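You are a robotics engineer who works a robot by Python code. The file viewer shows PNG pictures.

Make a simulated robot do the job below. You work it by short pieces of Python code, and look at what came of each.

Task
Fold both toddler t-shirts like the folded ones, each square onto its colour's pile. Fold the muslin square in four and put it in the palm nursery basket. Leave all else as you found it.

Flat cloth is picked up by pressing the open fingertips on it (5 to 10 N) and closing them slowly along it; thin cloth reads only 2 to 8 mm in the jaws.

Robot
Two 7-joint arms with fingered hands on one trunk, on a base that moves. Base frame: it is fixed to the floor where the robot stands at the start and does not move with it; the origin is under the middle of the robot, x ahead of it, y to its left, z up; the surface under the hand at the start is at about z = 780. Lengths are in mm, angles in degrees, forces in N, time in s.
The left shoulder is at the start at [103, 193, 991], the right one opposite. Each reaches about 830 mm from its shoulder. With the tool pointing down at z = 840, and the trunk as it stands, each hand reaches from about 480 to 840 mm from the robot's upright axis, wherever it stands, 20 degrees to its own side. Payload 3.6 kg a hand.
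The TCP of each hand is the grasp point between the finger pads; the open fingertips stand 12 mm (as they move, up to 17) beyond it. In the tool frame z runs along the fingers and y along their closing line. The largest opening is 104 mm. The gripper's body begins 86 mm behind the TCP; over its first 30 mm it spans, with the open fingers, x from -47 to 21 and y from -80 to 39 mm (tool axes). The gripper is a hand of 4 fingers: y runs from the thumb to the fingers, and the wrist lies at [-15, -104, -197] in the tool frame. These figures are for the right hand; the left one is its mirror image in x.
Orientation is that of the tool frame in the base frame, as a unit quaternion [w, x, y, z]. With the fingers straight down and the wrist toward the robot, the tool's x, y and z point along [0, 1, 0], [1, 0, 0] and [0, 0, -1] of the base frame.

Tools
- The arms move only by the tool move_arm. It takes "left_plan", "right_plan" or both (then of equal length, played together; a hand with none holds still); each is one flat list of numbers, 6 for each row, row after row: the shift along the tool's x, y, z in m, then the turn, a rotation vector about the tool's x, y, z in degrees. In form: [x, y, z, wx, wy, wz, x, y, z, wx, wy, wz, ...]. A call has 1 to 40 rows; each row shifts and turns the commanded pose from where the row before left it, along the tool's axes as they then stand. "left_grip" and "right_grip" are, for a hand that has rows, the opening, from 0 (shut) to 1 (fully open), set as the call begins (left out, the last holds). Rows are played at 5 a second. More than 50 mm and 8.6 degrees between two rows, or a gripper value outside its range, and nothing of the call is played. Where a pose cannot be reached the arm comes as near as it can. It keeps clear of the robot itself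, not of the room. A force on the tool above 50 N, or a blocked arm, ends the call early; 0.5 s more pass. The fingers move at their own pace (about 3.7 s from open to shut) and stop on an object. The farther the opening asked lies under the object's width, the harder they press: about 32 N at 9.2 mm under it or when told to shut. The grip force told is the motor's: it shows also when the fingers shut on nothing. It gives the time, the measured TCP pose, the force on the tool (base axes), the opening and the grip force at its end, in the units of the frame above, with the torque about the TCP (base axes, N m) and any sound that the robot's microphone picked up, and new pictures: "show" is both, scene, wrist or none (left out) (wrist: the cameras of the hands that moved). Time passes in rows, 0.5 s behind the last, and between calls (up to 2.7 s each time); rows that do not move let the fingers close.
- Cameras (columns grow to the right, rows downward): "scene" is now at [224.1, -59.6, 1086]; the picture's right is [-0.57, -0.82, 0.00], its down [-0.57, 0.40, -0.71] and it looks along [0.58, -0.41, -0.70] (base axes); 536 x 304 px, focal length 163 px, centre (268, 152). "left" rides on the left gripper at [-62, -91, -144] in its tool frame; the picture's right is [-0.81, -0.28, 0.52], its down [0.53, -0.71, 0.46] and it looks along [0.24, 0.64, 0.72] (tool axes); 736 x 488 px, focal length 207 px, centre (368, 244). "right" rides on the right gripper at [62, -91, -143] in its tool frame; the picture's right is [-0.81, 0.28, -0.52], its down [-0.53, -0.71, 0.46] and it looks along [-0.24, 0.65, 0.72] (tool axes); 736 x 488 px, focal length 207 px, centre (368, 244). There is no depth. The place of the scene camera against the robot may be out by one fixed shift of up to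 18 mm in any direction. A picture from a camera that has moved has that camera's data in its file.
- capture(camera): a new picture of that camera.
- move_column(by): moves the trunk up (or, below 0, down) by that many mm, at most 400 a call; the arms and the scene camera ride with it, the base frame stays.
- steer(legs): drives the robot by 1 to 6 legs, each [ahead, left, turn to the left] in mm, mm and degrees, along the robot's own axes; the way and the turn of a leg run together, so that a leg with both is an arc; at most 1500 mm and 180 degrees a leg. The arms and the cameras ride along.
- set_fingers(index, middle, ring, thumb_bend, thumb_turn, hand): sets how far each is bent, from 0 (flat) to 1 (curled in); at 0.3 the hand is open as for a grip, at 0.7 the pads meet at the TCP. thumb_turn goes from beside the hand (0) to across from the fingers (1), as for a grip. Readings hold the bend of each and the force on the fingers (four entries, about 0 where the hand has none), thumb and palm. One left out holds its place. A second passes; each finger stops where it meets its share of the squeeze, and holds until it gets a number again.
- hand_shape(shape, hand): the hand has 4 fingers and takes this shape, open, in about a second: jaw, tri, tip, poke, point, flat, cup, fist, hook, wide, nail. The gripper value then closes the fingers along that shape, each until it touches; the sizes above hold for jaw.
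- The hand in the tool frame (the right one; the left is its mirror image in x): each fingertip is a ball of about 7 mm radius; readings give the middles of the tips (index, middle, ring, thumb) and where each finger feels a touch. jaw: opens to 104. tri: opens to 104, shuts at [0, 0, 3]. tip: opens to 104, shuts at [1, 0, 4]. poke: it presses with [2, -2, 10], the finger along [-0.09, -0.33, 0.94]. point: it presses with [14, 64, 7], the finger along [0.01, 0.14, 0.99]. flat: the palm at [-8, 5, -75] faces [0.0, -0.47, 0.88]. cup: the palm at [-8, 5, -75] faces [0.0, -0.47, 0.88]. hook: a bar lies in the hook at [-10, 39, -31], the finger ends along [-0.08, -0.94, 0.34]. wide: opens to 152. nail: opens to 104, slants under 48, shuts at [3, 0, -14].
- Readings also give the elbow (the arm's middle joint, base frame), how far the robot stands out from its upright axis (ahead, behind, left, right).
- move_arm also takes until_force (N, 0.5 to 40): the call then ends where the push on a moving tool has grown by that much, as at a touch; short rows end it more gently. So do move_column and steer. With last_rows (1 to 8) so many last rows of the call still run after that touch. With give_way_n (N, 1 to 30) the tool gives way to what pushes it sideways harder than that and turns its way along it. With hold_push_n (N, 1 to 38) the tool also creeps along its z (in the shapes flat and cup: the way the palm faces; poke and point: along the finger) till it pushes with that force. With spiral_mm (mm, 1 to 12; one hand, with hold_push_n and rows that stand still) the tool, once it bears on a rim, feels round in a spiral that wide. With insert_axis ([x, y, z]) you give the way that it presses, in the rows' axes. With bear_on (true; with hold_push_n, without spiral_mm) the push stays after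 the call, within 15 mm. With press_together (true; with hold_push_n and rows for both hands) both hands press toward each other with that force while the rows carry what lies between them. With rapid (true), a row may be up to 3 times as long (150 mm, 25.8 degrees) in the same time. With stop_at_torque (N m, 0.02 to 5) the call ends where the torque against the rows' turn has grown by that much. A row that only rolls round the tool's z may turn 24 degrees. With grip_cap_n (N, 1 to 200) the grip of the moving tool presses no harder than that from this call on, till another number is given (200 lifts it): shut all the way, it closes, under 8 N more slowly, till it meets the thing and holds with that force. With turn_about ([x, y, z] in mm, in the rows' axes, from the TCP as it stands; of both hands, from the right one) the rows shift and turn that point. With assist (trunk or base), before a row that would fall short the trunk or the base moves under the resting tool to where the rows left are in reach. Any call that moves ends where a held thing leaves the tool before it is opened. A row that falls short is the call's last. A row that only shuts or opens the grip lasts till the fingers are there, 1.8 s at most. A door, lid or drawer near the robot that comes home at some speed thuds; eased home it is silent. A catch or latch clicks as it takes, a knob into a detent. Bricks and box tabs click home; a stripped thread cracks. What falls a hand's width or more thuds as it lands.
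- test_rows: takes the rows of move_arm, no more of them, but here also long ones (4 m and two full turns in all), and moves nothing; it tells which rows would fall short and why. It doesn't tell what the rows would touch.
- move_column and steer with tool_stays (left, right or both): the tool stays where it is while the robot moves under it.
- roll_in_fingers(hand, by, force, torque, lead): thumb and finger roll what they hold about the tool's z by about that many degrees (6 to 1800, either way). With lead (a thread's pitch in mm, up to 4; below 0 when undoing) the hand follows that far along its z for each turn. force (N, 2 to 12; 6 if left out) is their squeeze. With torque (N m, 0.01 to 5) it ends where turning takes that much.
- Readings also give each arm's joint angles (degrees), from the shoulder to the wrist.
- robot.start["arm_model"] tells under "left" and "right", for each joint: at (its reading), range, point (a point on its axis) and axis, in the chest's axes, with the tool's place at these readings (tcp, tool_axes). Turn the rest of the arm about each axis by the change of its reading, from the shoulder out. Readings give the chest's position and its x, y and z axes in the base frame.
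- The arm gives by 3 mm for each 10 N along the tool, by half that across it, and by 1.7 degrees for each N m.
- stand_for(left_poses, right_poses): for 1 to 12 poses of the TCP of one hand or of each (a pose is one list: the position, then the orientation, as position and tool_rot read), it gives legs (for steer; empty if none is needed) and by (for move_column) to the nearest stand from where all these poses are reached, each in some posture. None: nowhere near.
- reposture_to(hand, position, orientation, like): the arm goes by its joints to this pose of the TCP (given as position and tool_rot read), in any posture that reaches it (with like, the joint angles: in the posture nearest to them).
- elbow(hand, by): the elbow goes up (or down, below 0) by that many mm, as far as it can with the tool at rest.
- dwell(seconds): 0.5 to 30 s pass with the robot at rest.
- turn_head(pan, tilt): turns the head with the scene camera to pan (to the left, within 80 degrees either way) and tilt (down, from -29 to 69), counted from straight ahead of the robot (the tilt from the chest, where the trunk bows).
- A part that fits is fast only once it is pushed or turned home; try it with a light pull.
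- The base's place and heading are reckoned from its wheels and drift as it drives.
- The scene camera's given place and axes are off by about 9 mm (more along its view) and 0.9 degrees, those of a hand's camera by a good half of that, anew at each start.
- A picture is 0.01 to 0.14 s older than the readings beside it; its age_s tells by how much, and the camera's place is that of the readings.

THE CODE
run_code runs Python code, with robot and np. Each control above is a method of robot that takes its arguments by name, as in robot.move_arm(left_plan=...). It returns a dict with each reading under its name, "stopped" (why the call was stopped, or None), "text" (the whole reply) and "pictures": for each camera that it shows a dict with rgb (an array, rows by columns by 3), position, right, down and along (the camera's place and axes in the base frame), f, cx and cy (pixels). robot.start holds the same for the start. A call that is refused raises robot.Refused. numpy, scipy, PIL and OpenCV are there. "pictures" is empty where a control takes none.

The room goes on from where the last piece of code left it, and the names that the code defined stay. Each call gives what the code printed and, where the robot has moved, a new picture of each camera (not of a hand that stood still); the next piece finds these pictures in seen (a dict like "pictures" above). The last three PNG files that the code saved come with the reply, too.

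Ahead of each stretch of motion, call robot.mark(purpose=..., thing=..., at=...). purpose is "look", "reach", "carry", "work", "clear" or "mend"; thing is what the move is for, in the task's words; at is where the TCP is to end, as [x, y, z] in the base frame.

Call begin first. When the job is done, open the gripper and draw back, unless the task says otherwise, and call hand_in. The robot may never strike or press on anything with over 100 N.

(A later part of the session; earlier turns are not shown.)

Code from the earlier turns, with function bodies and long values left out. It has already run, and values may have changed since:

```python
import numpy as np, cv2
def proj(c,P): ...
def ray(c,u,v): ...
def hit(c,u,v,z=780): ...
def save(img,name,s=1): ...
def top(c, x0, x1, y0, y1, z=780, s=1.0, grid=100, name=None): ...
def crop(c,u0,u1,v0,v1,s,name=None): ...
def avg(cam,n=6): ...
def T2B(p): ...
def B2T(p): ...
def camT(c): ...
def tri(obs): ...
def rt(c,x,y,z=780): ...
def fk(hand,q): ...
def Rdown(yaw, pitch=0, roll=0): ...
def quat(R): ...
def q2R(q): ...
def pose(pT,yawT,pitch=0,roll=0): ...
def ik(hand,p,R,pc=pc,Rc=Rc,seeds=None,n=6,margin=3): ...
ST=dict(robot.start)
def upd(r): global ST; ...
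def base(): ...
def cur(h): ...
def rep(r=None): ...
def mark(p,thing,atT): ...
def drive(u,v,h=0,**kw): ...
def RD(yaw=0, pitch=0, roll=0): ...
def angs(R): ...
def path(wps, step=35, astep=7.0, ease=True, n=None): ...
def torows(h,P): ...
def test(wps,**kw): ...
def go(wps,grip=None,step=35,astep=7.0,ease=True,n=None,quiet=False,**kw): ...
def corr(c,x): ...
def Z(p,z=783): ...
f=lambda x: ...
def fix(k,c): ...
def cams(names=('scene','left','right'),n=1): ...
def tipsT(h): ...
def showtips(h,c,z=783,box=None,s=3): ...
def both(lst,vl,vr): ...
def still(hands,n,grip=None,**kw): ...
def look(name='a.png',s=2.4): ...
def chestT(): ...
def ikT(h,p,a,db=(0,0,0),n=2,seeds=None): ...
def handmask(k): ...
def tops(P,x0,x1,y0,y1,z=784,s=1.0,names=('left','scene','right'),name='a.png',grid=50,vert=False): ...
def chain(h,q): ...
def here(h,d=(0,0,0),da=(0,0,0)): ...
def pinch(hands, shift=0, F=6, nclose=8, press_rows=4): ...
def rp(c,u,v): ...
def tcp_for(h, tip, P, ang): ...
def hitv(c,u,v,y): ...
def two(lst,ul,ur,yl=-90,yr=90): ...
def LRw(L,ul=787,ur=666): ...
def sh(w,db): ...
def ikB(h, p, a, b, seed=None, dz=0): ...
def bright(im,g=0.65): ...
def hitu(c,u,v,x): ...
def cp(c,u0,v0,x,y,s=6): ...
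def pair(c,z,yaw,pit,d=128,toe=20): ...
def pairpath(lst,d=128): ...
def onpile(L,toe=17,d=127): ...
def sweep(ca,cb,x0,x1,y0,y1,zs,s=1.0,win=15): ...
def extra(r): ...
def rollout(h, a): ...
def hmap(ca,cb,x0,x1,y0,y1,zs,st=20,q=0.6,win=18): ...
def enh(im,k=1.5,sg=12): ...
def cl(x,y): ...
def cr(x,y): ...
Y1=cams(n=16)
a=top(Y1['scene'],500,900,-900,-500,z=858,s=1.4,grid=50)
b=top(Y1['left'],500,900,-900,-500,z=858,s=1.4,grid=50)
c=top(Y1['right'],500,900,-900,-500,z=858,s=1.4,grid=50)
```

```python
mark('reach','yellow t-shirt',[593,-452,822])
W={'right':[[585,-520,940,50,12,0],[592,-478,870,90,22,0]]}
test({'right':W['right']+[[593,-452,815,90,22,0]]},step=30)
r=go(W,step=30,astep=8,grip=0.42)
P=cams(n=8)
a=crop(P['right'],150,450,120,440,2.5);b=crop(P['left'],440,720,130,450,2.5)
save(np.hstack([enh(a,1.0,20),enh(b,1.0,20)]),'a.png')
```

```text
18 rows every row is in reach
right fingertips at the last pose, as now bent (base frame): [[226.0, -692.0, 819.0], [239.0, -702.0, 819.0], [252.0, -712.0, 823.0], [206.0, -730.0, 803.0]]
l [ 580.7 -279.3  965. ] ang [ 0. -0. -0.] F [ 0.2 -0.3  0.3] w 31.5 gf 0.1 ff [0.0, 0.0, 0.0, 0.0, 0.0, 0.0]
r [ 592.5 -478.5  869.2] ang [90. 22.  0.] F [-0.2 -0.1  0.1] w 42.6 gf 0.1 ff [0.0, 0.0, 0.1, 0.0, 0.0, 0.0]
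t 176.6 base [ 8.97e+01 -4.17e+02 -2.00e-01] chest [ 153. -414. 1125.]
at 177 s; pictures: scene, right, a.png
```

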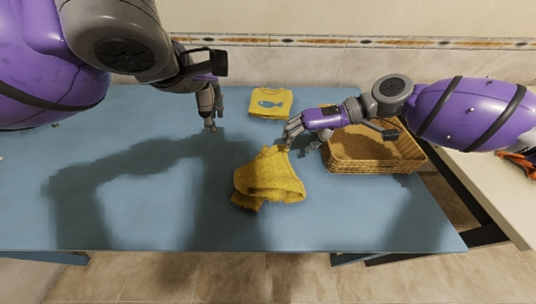

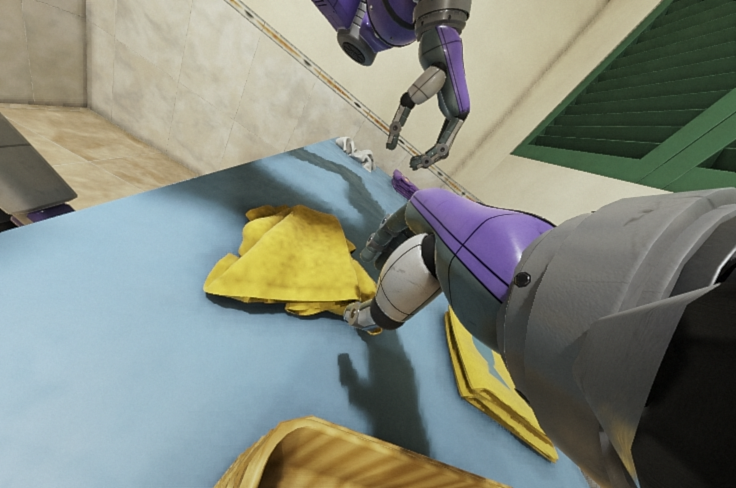

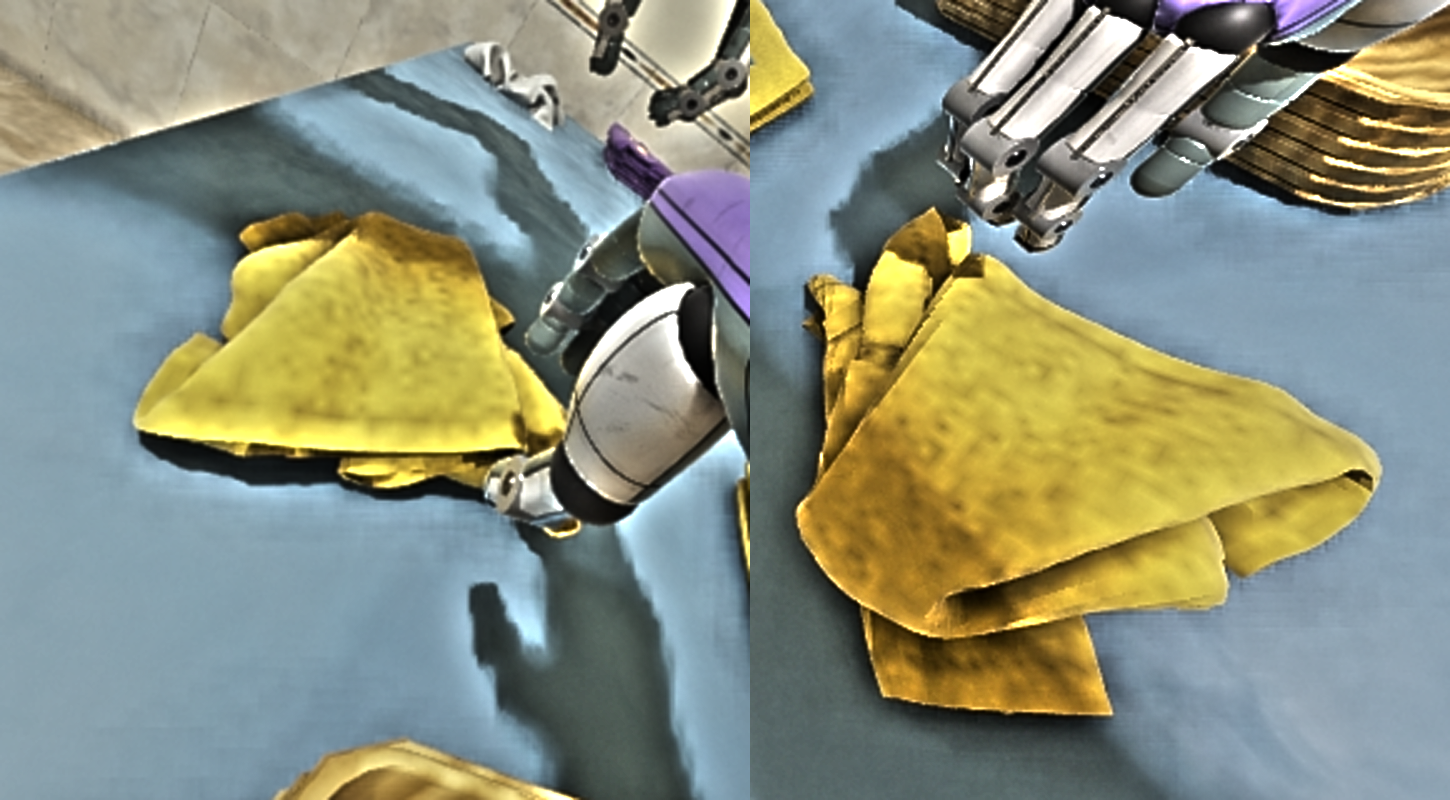

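```python
r=go({'right':[[593,-458,838,90,22,0],[593,-446,821,90,22,0]]},step=14,until_force=4)
r=still(['right'],3,grip=0)
mark('work','yellow t-shirt',[590,-420,910])
r=go({'right':[[592,-440,860,90,22,0],[588,-420,915,90,22,0]]},step=20)
P=cams(n=4)
```

```text
l [ 580.6 -279.4  964.9] ang [ 0. -0. -0.] F [ 0.2 -0.2  0.2] w 31.5 gf 0.0 ff [0.0, 0.1, 0.1, 0.0, 0.1, 0.0]
r [ 593.2 -446.7  821. ] ang [90. 22.  0.] F [ 0.1 -0.3  0.2] w 42.6 gf 0.0 ff [0.0, 0.0, 0.0, 0.0, 0.0, 0.1]
t 179.4 base [ 8.97e+01 -4.17e+02 -2.00e-01] chest [ 153. -414. 1125.]
l [ 580.6 -279.4  964.9] ang [ 0. -0. -0.] F [ 0.2 -0.2  0.2] w 31.5 gf 0.1 ff [0.0, 0.1, 0.0, 0.0, 0.0, 0.0]
r [ 593.2 -446.8  821.3] ang [90. 22.  0.] F [-0.  -0.1  0. ] w 0.0 gf 31.6 ff [0.1, 0.0, 0.1, 0.1, 0.0, 0.0]
t 182.1 base [ 8.97e+01 -4.17e+02 -2.00e-01] chest [ 153. -414. 1125.]
l [ 580.6 -279.4  964.9] ang [ 0. -0. -0.] F [ 0.3 -0.2  0.2] w 31.5 gf 0.0 ff [0.0, 0.0, 0.0, 0.0, 0.1, 0.1]
r [ 586.9 -418.8  914.7] ang [90. 22.  0.] F [-0.6 -0.2  0. ] w 0.0 gf 32.1 ff [0.0, 0.0, 0.0, 0.1, 0.0, 0.1]
t 184.2 base [ 8.97e+01 -4.17e+02 -2.00e-01] chest [ 153. -414. 1125.]
at 184 s; pictures: scene, right
```

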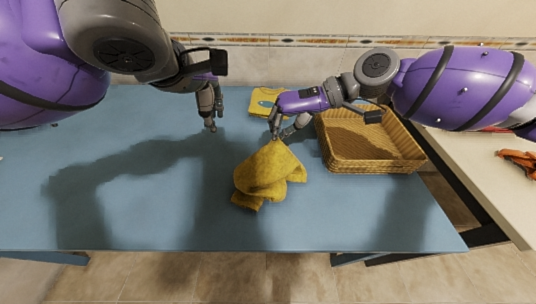

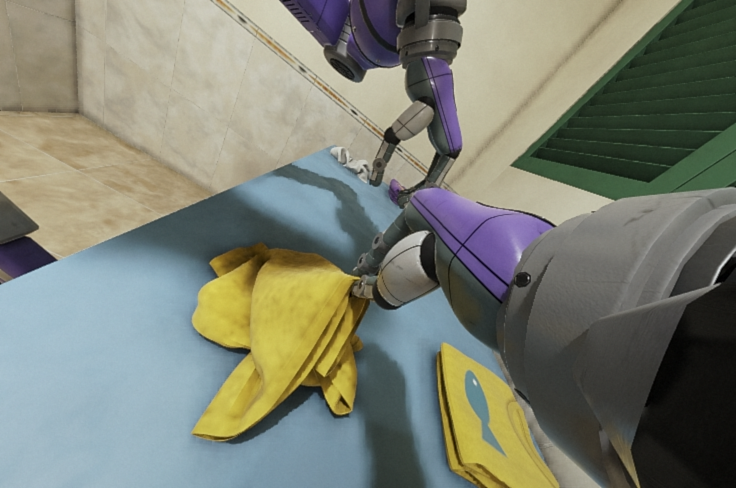

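```python
P=cams(n=8)
a=crop(P['right'],180,400,235,455,3.6);b=crop(P['left'],440,720,110,420,2.555)
h=min(a.shape[0],b.shape[0])
save(np.hstack([enh(a,1.0,20)[:h],enh(b,1.0,20)[:h]]),'a.png')
```

```text
at 184 s; pictures: a.png
```

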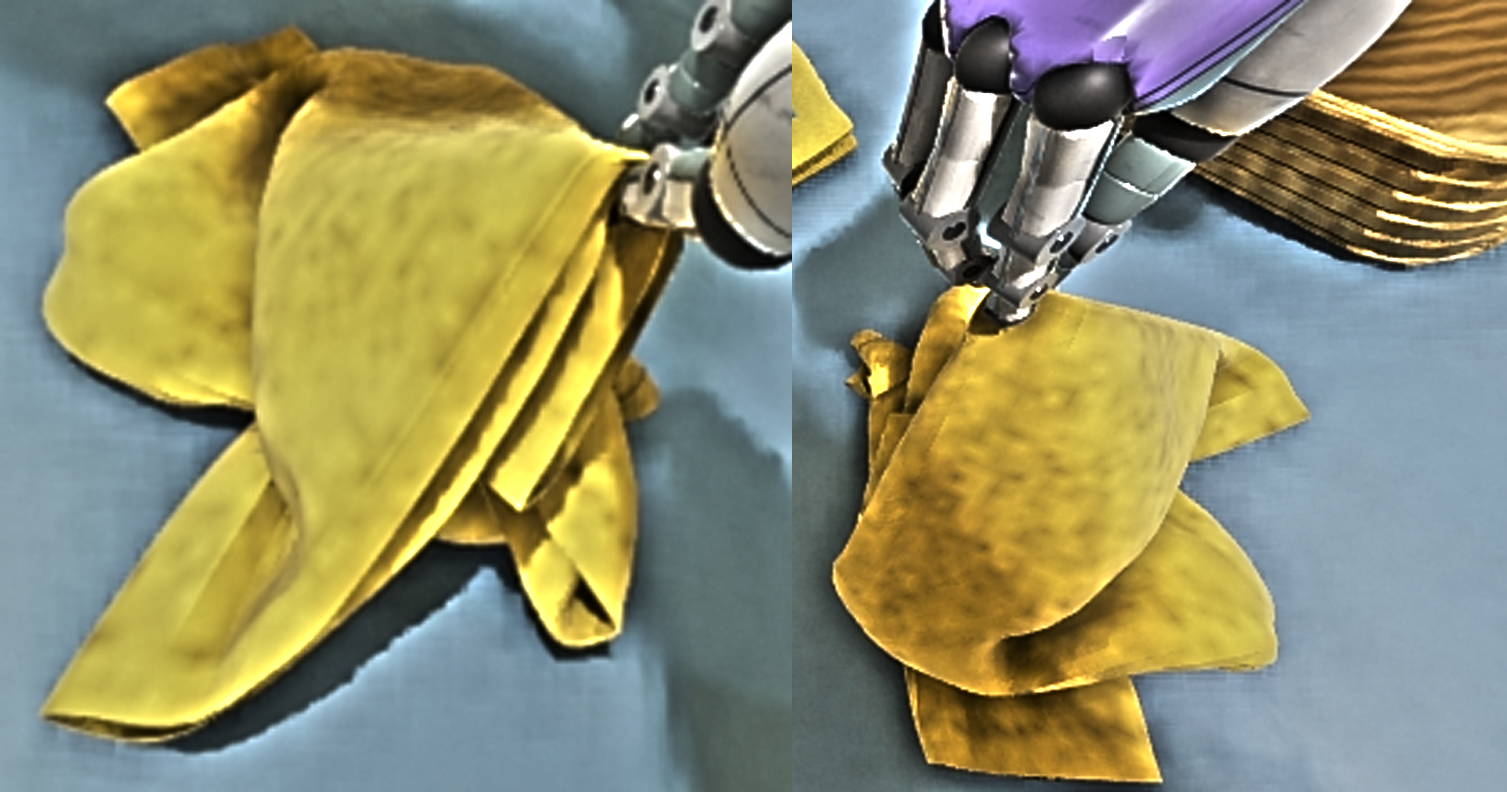

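```python
W={'right':[[580,-430,1050,75,28,0],[565,-490,1235,45,38,0]],'left':[[560,-200,1000,-25,10,0],[540,-170,1040,-55,30,0]]}
test(W,step=28)
mark('work','yellow t-shirt',[565,-70,1235])
r=go(W,step=28,grip={'left':0.6,'right':None})
r=drive(90,0,0)
r=robot.dwell(seconds=1);upd(r)
P=cams(n=6)
save(enh(crop(P['scene'],190,400,0,200,4),0.8,25),'a.png')
```

```text
14 rows every row is in reach
left fingertips at the last pose, as now bent (base frame): [[333.0, -475.0, 1048.0], [350.0, -476.0, 1048.0], [367.0, -474.0, 1052.0], [339.0, -435.0, 1026.0]]
right fingertips at the last pose, as now bent (base frame): [[178.0, -719.0, 1234.0], [176.0, -738.0, 1232.0], [176.0, -754.0, 1235.0], [169.0, -727.0, 1229.0]]
l [ 540.6 -170.6 1039.9] ang [-55.  30.   0.] F [ 0.1 -0.2  0.3] w 60.4 gf 0.1 ff [0.1, 0.0, 0.0, 0.0, 0.0, 0.0]
r [ 565.2 -489.9 1235.4] ang [45. 38. -0.] F [-0.8  0.3 -0.4] w 0.0 gf 31.8 ff [0.1, 0.0, 0.0, 0.0, 0.1, 0.0]
t 187.7 base [ 8.97e+01 -4.17e+02 -2.00e-01] chest [ 153. -414. 1126.]
l [ 540.5  256.  1040.3] ang [-55.  30.   0.] F [ 0.  -0.2  0.4] w 60.4 gf 0.2 ff [0.0, 0.0, 0.1, 0.0, 0.1, 0.1]
r [ 566.2  -62.8 1235.1] ang [46. 38. -0.] F [-0.6  0.3 -0.2] w 0.0 gf 32.3 ff [0.0, 0.1, 0.0, 0.0, 0.0, 0.0]
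t 192.3 base [93.8  9.8  0.2] chest [ 154.   11. 1126.]
at 194 s; pictures: scene, right, left, a.png
```

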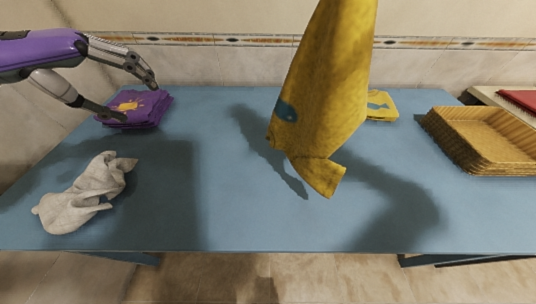

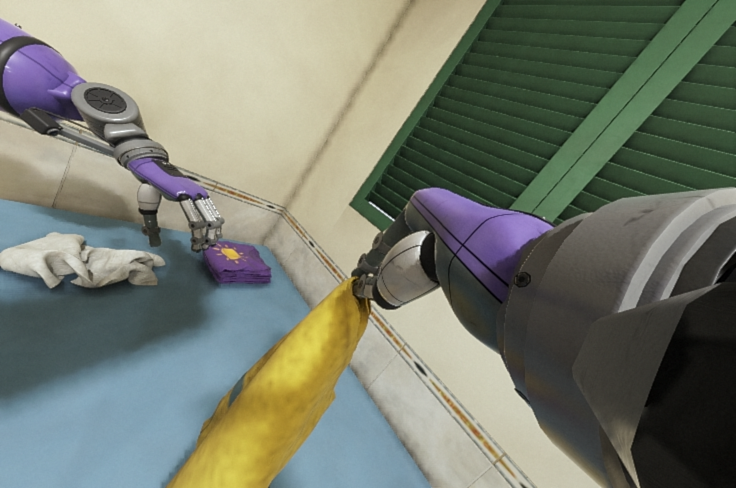

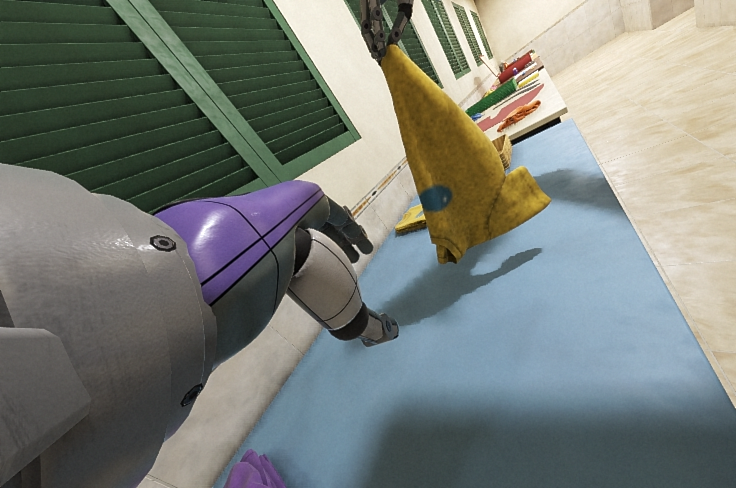

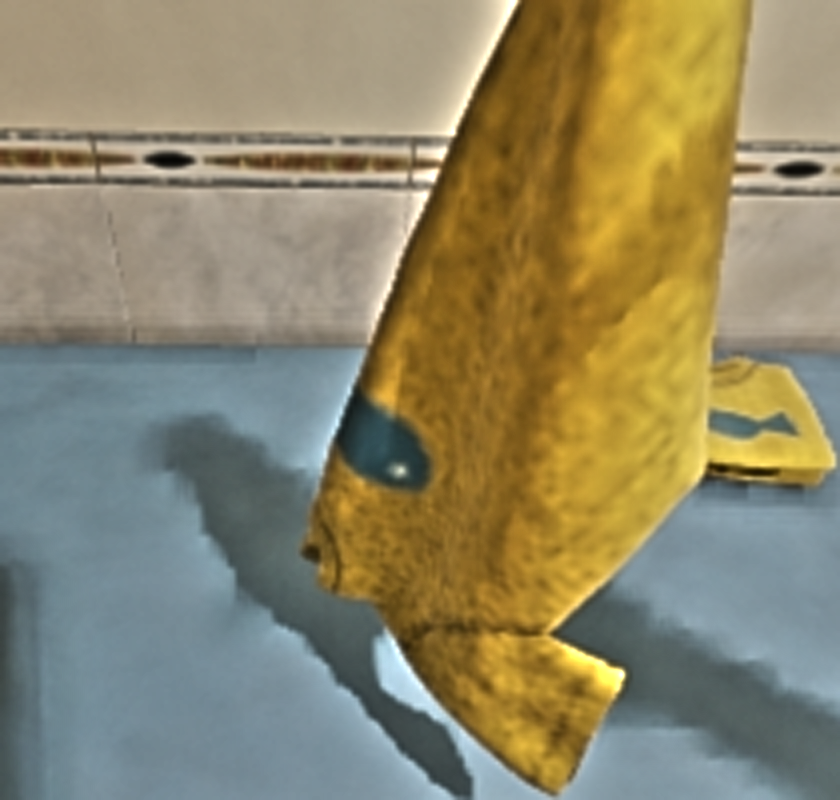

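```python
P=cams(n=10)
a=crop(P['right'],150,400,260,488,3.4);b=crop(P['left'],360,570,30,280,3.1)
h=min(a.shape[0],b.shape[0])
save(np.hstack([enh(a,1.2,20)[:h],enh(b,1.2,20)[:h]]),'a.png')
print('armpit',tri([rp(P['scene'],328,158),rp(P['left'],506,176)]))
print('sleeve',tri([rp(P['scene'],329,198),rp(P['left'],550,201)]),tri([rp(P['scene'],346,169),rp(P['left'],524,166)]))
print('turn',tri([rp(P['scene'],366,117),rp(P['right'],335,396)]))
print('collar',tri([rp(P['scene'],268,142),rp(P['left'],441,262)]))
print(P['right']['position'],ST['right_joint angles'])
```

```text
armpit (array([490.6, -87.1, 950.7]), array([2., 2.]))
sleeve (array([ 449. , -105.4,  864.1]), array([1.8, 1.8])) (array([ 467.2, -116.2,  945.6]), array([4., 4.]))
turn (array([ 531.7, -105.7, 1093.5]), array([59.2, 59.2]))
collar (array([623.2,  28.4, 864. ]), array([7.6, 7.6]))
[ 407.82191315 -131.41395343 1291.3       ] [150.9, 63.8, -78.4, 123.0, 91.2, -43.9, 30.5]
at 194 s; pictures: a.png
```

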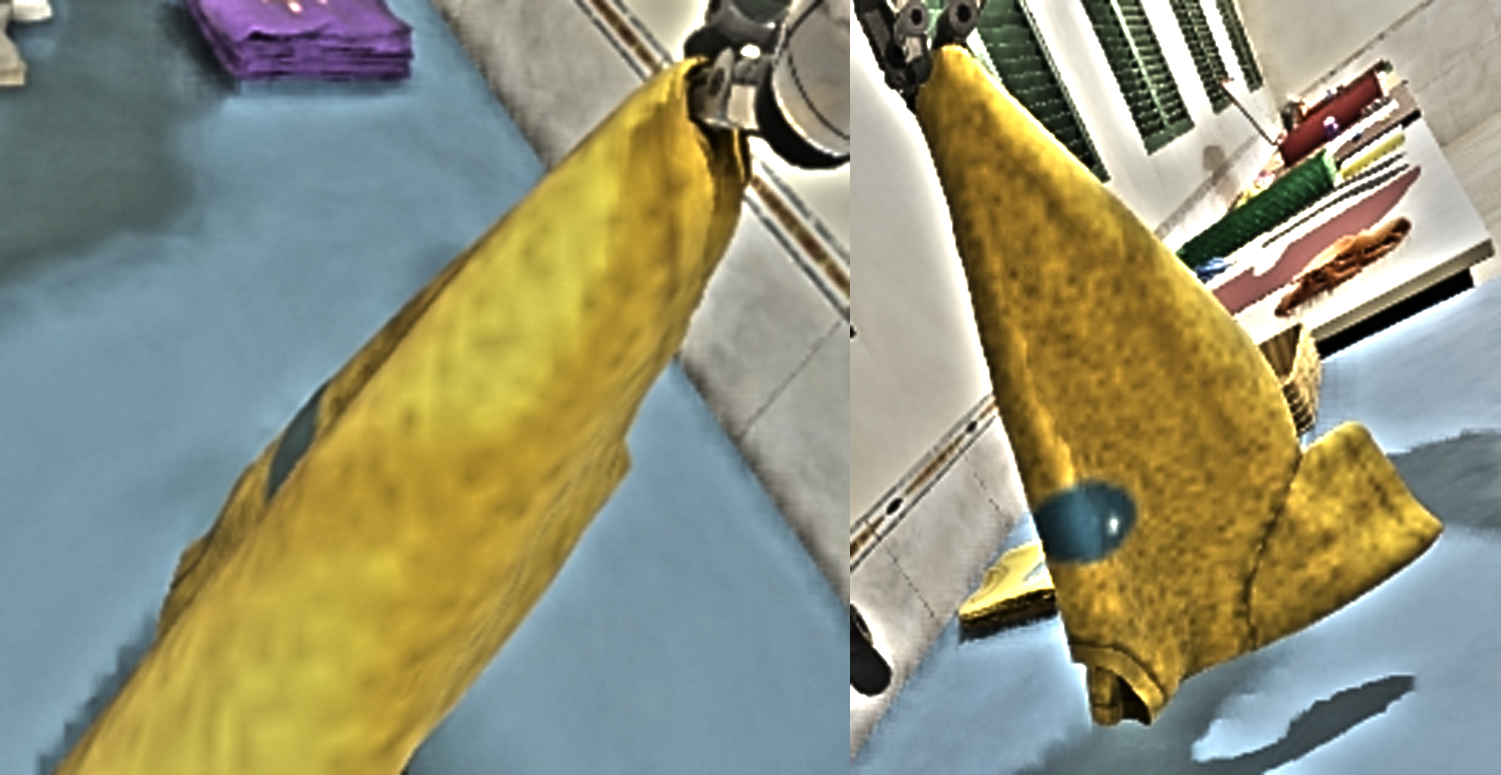

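```python
def t1(W,**kw):
    P_=path(W,**kw);t=robot.test_rows(**{h+'_plan':torows(h,P_[h]).ravel().tolist() for h in P_})['text']
    print(len(list(P_.values())[0]),'rows:',' | '.join(l for l in t.split('\n') if 'fingertips at' not in l)[:420])
for y,pt,v,u in [(-45,15,-150,570),(-60,10,-180,570),(-60,0,-180,570),(-70,0,-220,560),(-70,-10,-180,560)]:
    print(y,pt,v,u,end=' ');t1({'right':[[568,-110,1200,0,25,0],[u,v,1180,y,pt,0]]},step=30,astep=6)
```

```text
-45 15 -150 570 18 rows: every row is in reach
-60 10 -180 570 21 rows: right hand would fall short: row 19, 20 (row 19: joint 1, 6 at its end (1 is at the shoulder); short by 6.0 mm and 5.0 degrees; the last pose is in reach with the trunk moved by 50.0 mm; with assist the robot looks for a place from which the rows are in reach)
-60 0 -180 570 21 rows: every row is in reach
-70 0 -220 560 23 rows: right hand would fall short: row 19, 20, 21, 22 (row 19: joint 1, 6 at its end (1 is at the shoulder); short by 10.0 mm and 6.0 degrees; another posture of the arm reaches the last pose; with assist the robot looks for a place from which the rows are in reach)
-70 -10 -180 560 23 rows: right hand would fall short: row 20, 21, 23 (row 20: joint 1, 6 at its end (1 is at the shoulder); short by 4.0 mm and 3.0 degrees; another posture of the arm reaches the last pose; with assist the robot looks for a place from which the rows are in reach)
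at 194 s; pictures: scene
```

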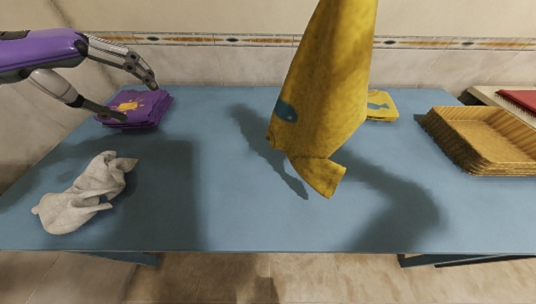

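```python
W={'right':[[570,-105,1205,0,22,0],[575,-150,1185,-56,0,0]],'left':[[520,220,1035,-60,30,0],[490,150,1030,-65,30,0]]}
t1(W,step=30,astep=6)
r=go(W,step=30,astep=6)
r=robot.dwell(seconds=1);upd(r)
P=cams(n=8)
a=crop(P['scene'],240,440,0,200,4);b=crop(P['left'],350,630,0,280,2.857)
h=min(a.shape[0],b.shape[0])
save(np.hstack([enh(a,1.0,20)[:h],enh(b,1.0,20)[:h]]),'a.png')
```

```text
21 rows: every row is in reach
l [ 490.3  149.8 1030.2] ang [-65.  30.   0.] F [ 0.1 -0.   0.3] w 60.4 gf 0.1 ff [0.0, 0.0, 0.0, 0.0, 0.0, 0.0]
r [ 575.2 -149.5 1184.7] ang [-56.  -0.   0.] F [ 0.1  0.1 -0.5] w 0.0 gf 31.8 ff [0.0, 0.0, 0.1, 0.0, 0.0, 0.0]
t 198.6 base [93.8 10.   0.2] chest [ 154.   11. 1126.]
at 201 s; pictures: scene, right, left, a.png
```

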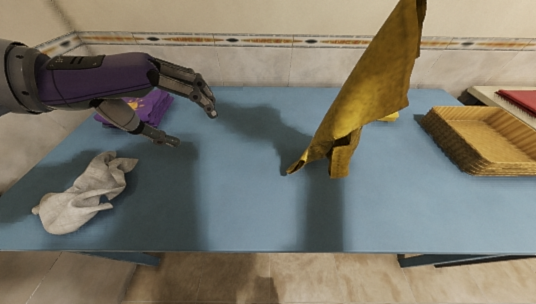

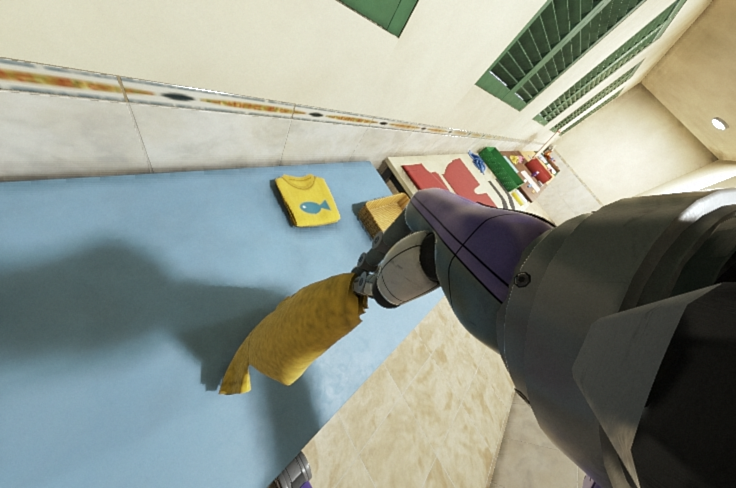

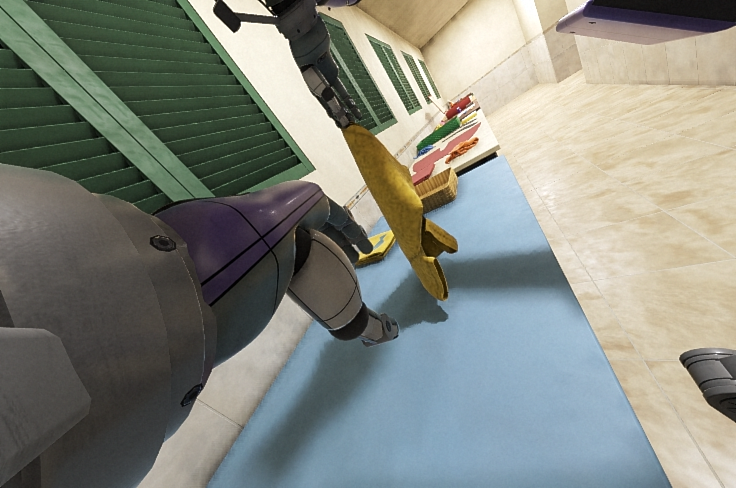

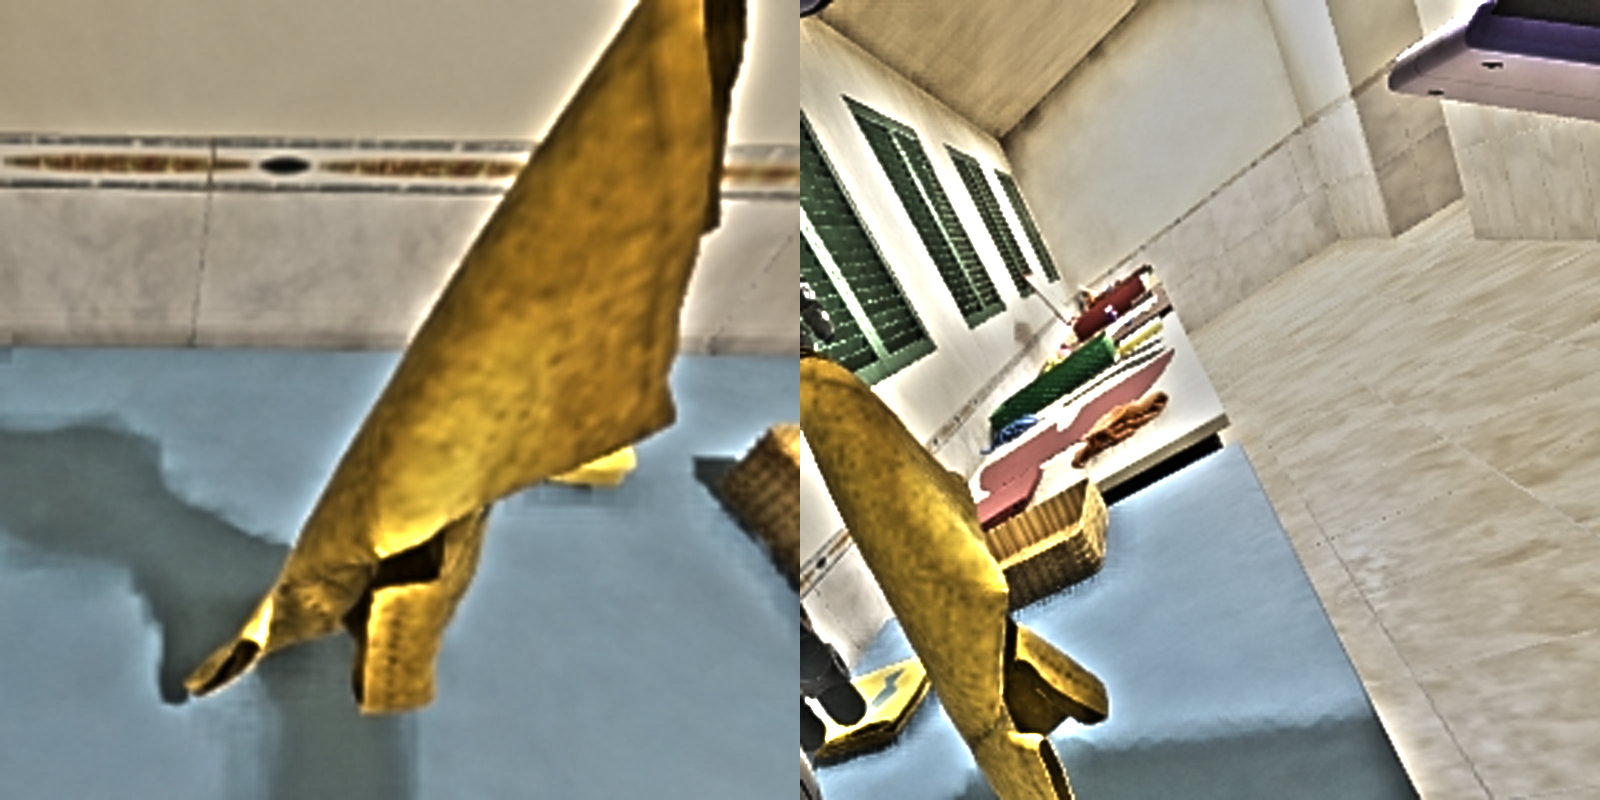

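```python
def epi(ca,uv,cb,zs):
    out=[]
    for z in zs:
        p=hit(ca,uv[0],uv[1],z);out.append((p.round().tolist(),proj(cb,p)[0].round().tolist()))
    return out
P=cams(n=12)
for z in (1000,980,960,940):
    p=hit(P['scene'],408.5,105,z);print(p.round(),proj(P['left'],p)[0].round(),proj(P['right'],p)[0].round())
print('T1',tri([rp(P['scene'],333.5,139),rp(P['right'],290,385),rp(P['left'],422,209)]))
a=crop(P['right'],210,390,260,410,5);b=crop(P['left'],330,470,110,310,3.75)
h=min(a.shape[0],b.shape[0])
save(np.hstack([enh(a,1.0,20)[:h],enh(b,1.0,20)[:h]]),'a.png')
```

```text
[ 599. -265. 1000.] [401. 188.] [354. 277.]
[ 629. -294.  980.] [399. 195.] [352. 262.]
[ 659. -324.  960.] [397. 201.] [351. 250.]
[ 689. -353.  940.] [395. 206.] [350. 240.]
T1 (array([514.4, -96.7, 981.1]), array([2.4, 1.9, 1. ]))
at 201 s; pictures: a.png
```

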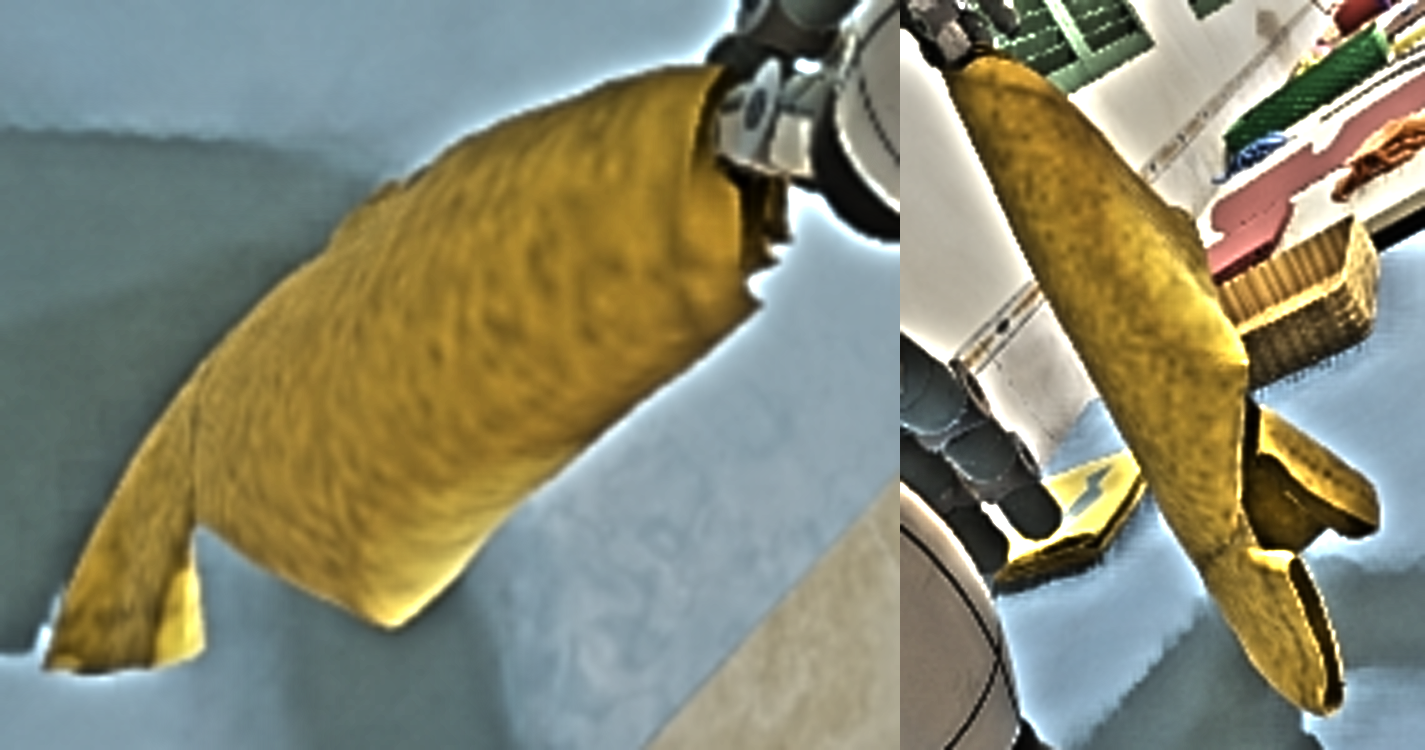

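```python
W={'right':[[572,-130,1188,0,8,0],[565,-105,1190,55,15,0],[555,-80,1190,110,15,0]],'left':[[520,170,1030,-45,20,-25],[560,160,1035,-20,8,-50],[590,130,1045,0,0,-72]]}
t1(W,step=30,astep=7.5)
mark('reach','yellow t-shirt',[600,-30,1045])
r=go(W,step=30,astep=7.5)
r=robot.dwell(seconds=1);upd(r)
P=cams(n=8)
```

```text
25 rows: every row is in reach
l [ 588.7  129.6 1045.1] ang [ -0.  -0. -72.] F [0.2 0.1 0.2] w 60.4 gf 0.1 ff [0.0, 0.1, 0.1, 0.0, 0.1, 0.1]
r [ 554.9  -80.2 1190.7] ang [110.  15.   0.] F [ 0.1  0.2 -0.6] w 0.0 gf 31.9 ff [0.0, 0.0, 0.0, 0.0, 0.0, 0.1]
t 206.0 base [93.8 10.   0.2] chest [ 154.   11. 1125.]
at 208 s; pictures: scene, right, left
```

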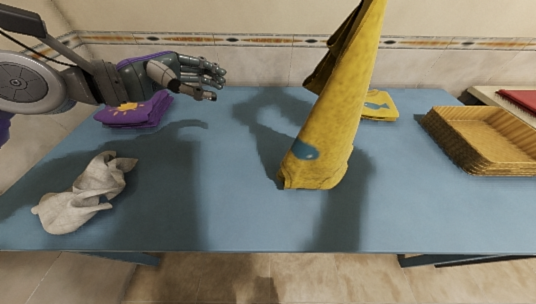

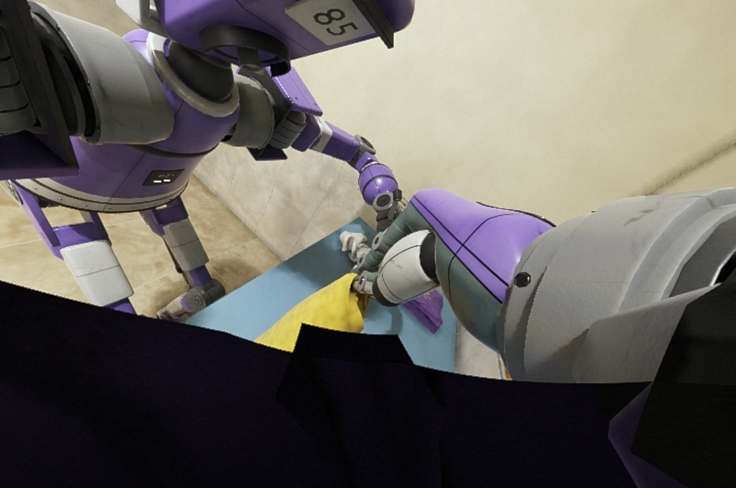

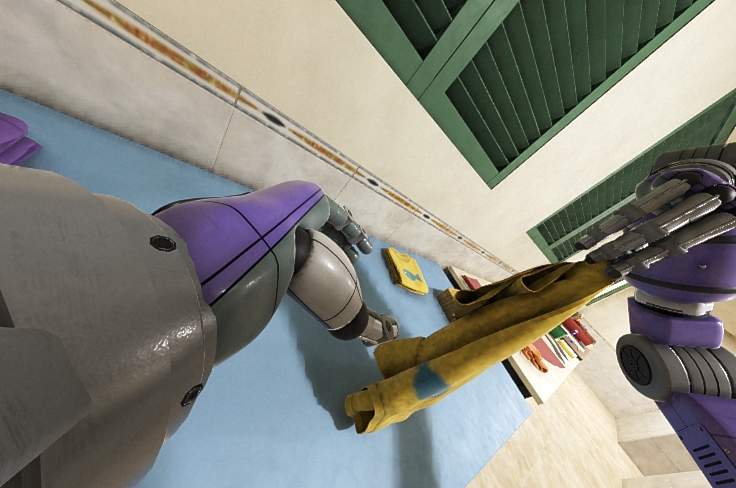

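```python
P=cams(n=12)
a=crop(P['scene'],285,395,0,130,6);b=crop(P['left'],410,630,235,365,6)
save(np.hstack([enh(a,0.9,25),enh(b,0.9,25)]),'a.png')
```

```text
at 208 s; pictures: a.png
```

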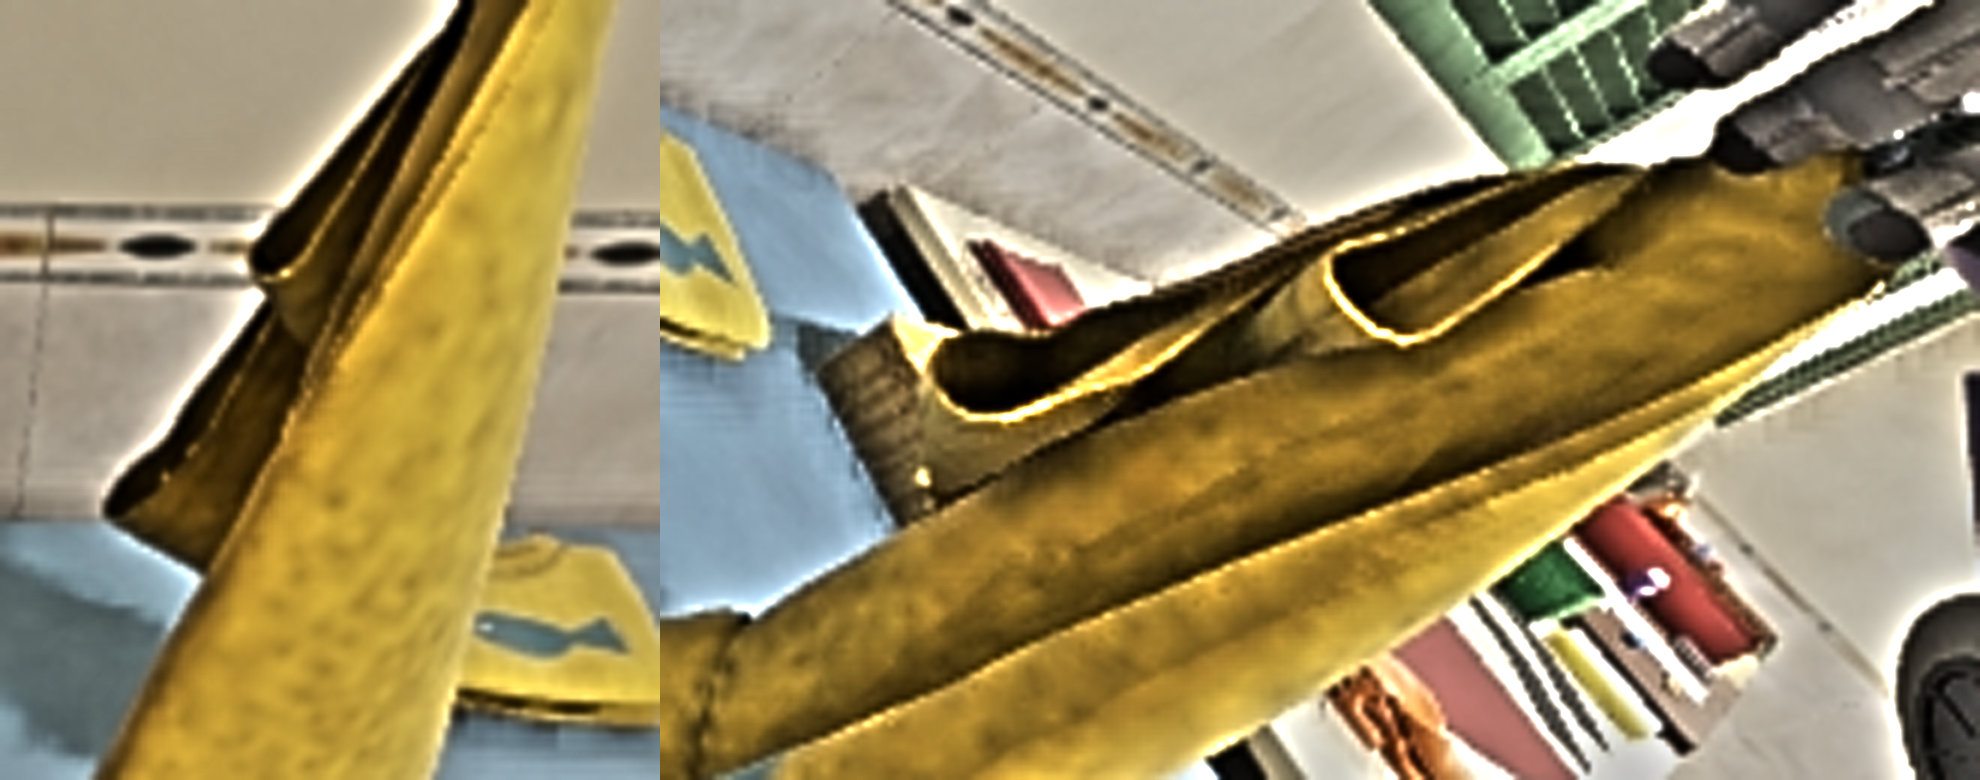

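```python
S_=lambda x,y:cp(P['scene'],285,0,x,y,6);L_=lambda x,y:cp(P['left'],410,235,x-660,y,6)
print('B',tri([S_(105,512),L_(935,380)]))
print('B near wall',tri([S_(165,480),L_(1045,408)]))
print('B side',tri([S_(205,572),L_(925,505)]))
print('C',tri([S_(265,282),L_(1350,315)]))
print('C far',tri([S_(250,255),L_(1335,255)]))
# far wall of the lower loop: epipolar check
for x,y in[(130,470),(200,375)]:
    c,r_=S_(x,y);print([( (np.array(c['position'])+r_*d).round().tolist(),((proj(P['left'],np.array(c['position'])+r_*d)[0]-[410,235])*6+[660,0]).round().tolist()) for d in(370,385,400,415)])
print(P['left']['position'])
```

```text
B (array([ 592.5,  -34.2, 1045.1]), array([1.8, 1.8]))
B near wall (array([ 579.6,  -47.1, 1060.1]), array([0.1, 0.1]))
B side (array([ 582.3,  -66. , 1022.2]), array([6.3, 6.3]))
C (array([ 567.2,  -57. , 1116.6]), array([2., 2.]))
C far (array([ 577. ,  -54.6, 1120.8]), array([3.5, 3.5]))
[([628.0, -47.0, 1039.0], [857.0, 277.0]), ([641.0, -50.0, 1033.0], [819.0, 251.0]), ([655.0, -53.0, 1026.0], [783.0, 227.0]), ([668.0, -56.0, 1020.0], [750.0, 204.0])]
[([636.0, -66.0, 1066.0], [962.0, 204.0]), ([649.0, -69.0, 1061.0], [923.0, 178.0]), ([663.0, -73.0, 1056.0], [888.0, 154.0]), ([676.0, -77.0, 1050.0], [855.0, 132.0])]
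[ 499.23321151  248.27883625 1149.9       ]
at 208 s; pictures: none, as the robot has not moved
```

```python
G=np.array([592,-56,1051.]);A=(0,0,-72);zt=RD(*A)[:,2]
r=go({'left':[list(G-zt*90)+list(A),list(G-zt*42)+list(A)]},step=25,grip=0.37)
P=cams(n=8)
def marks(c,pts,box,s,col=(255,0,0)):
    u0,u1,v0,v1=box;im=enh(crop(c,u0,u1,v0,v1,s),0.7,25).copy()
    for p in pts:
        uv=(proj(c,p)[0]-[u0,v0]+.5)*s-.5;cv2.circle(im,(int(uv[0]),int(uv[1])),4,col,-1)
    return im
T=tipsT('left')+zt*42
save(np.hstack([marks(P['scene'],T,(260,380,10,130),6),marks(P['left'],T,(320,520,200,344),5)]),'a.png')
```

```text
l [ 593.4  -16.6 1063.7] ang [  0.  -0. -72.] F [ 0.3 -0.3  0.4] w 38.4 gf 0.1 ff [0.0, 0.0, 0.1, 0.1, 0.1, 0.0]
r [ 554.8  -80.3 1190.5] ang [110.  15.   0.] F [-0.1  0.2 -0.4] w 0.0 gf 31.9 ff [0.0, 0.1, 0.1, 0.1, 0.1, 0.0]
t 209.9 base [93.8 10.   0.2] chest [ 154.   11. 1125.]
at 210 s; pictures: scene, left, a.png
```

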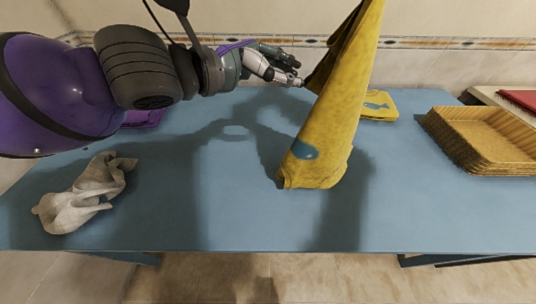

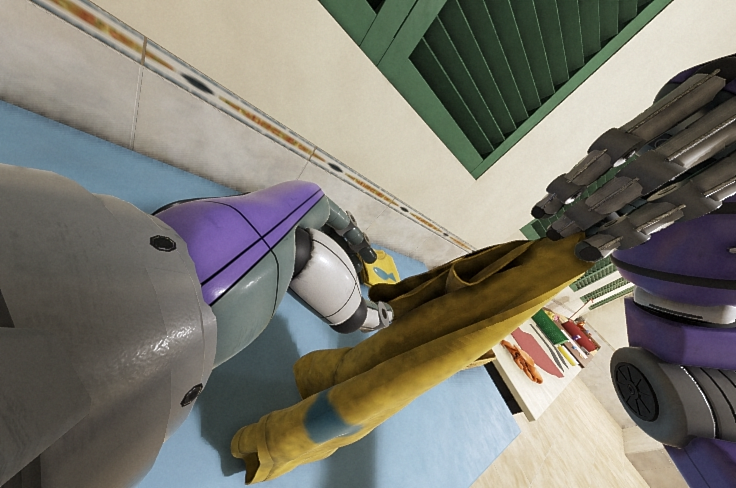

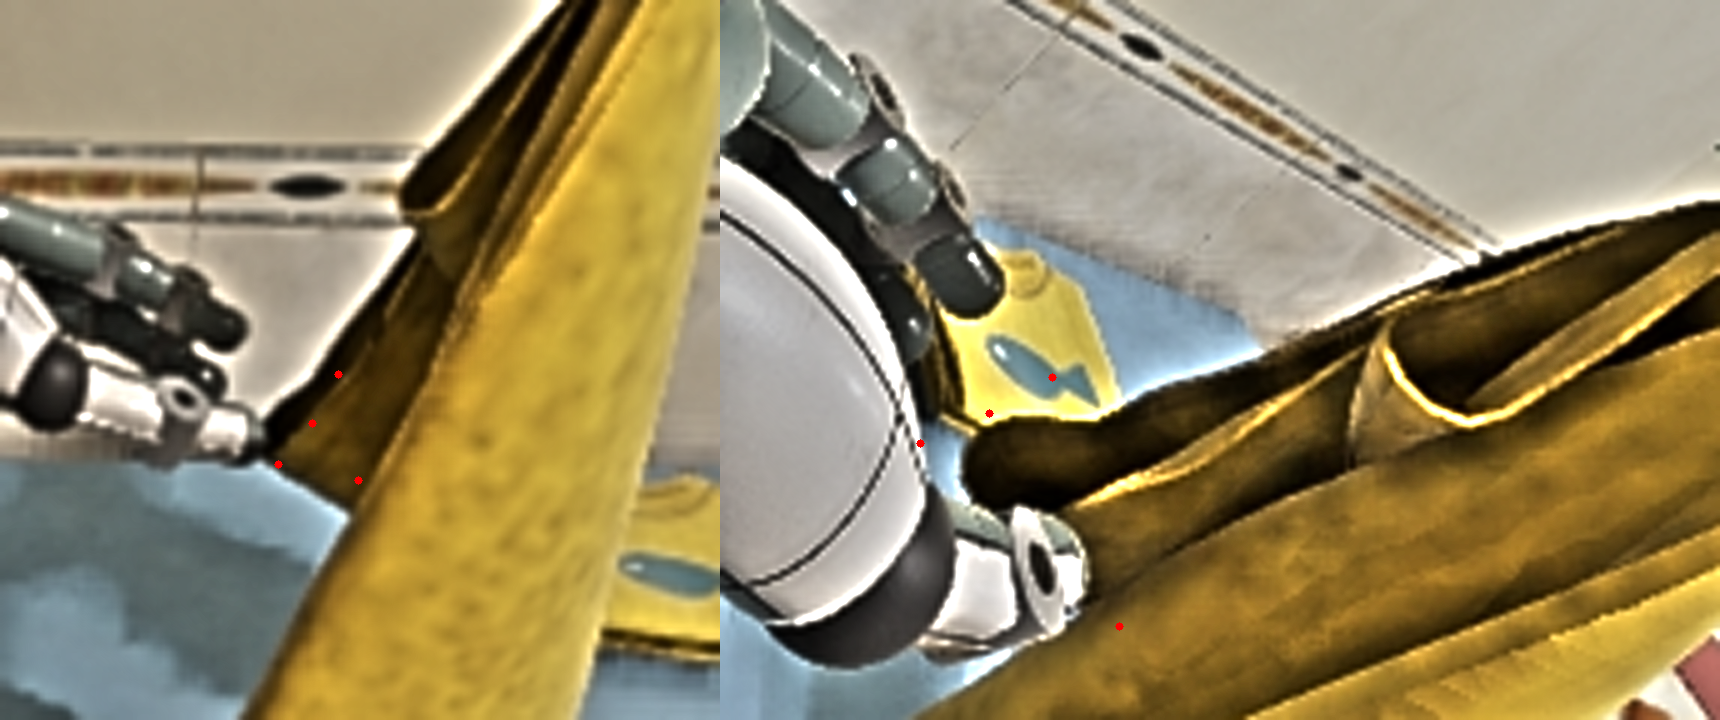

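```python
G2=G+np.array([2,-1,0])
r=go({'left':[list(G2)+list(A)]},step=10,quiet=True)
r=still(['left'],3,grip=0)
mark('work','yellow t-shirt',[570,10,1110])
W={'left':[[585,-20,1075,0,0,-66],[570,15,1115,0,0,-55]],'right':[[555,-85,1190,95,15,0],[555,-90,1190,75,15,0]]}
t1(W,step=15)
r=go(W,step=15,astep=6)
```

```text
l [ 593.9  -55.8 1051.8] ang [ -0.   0. -72.] F [0.9 0.3 0.9] w 0.0 gf 32.1 ff [0.0, 0.0, 0.0, 0.0, 0.2, 0.0]
r [ 554.9  -80.3 1190.5] ang [110.  15.   0.] F [ 0.   0.1 -0.6] w 0.0 gf 32.1 ff [0.1, 0.1, 0.0, 0.0, 0.1, 0.0]
t 214.4 base [93.8 10.   0.2] chest [ 154.   11. 1126.]
9 rows: every row is in reach
l [ 570.6   14.8 1115. ] ang [  0.  -0. -55.] F [ 0.3 -0.5  0.3] w 0.0 gf 32.1 ff [0.1, 0.1, 0.0, 0.0, 0.0, 0.0]
r [ 554.8  -90.  1189.6] ang [75. 15.  0.] F [-0.2  0.7 -0.6] w 0.0 gf 32.2 ff [0.0, 0.1, 0.1, 0.1, 0.1, 0.0]
t 217.1 base [93.8 10.   0.2] chest [ 154.   11. 1125.]
at 217 s; pictures: scene, right, left
```

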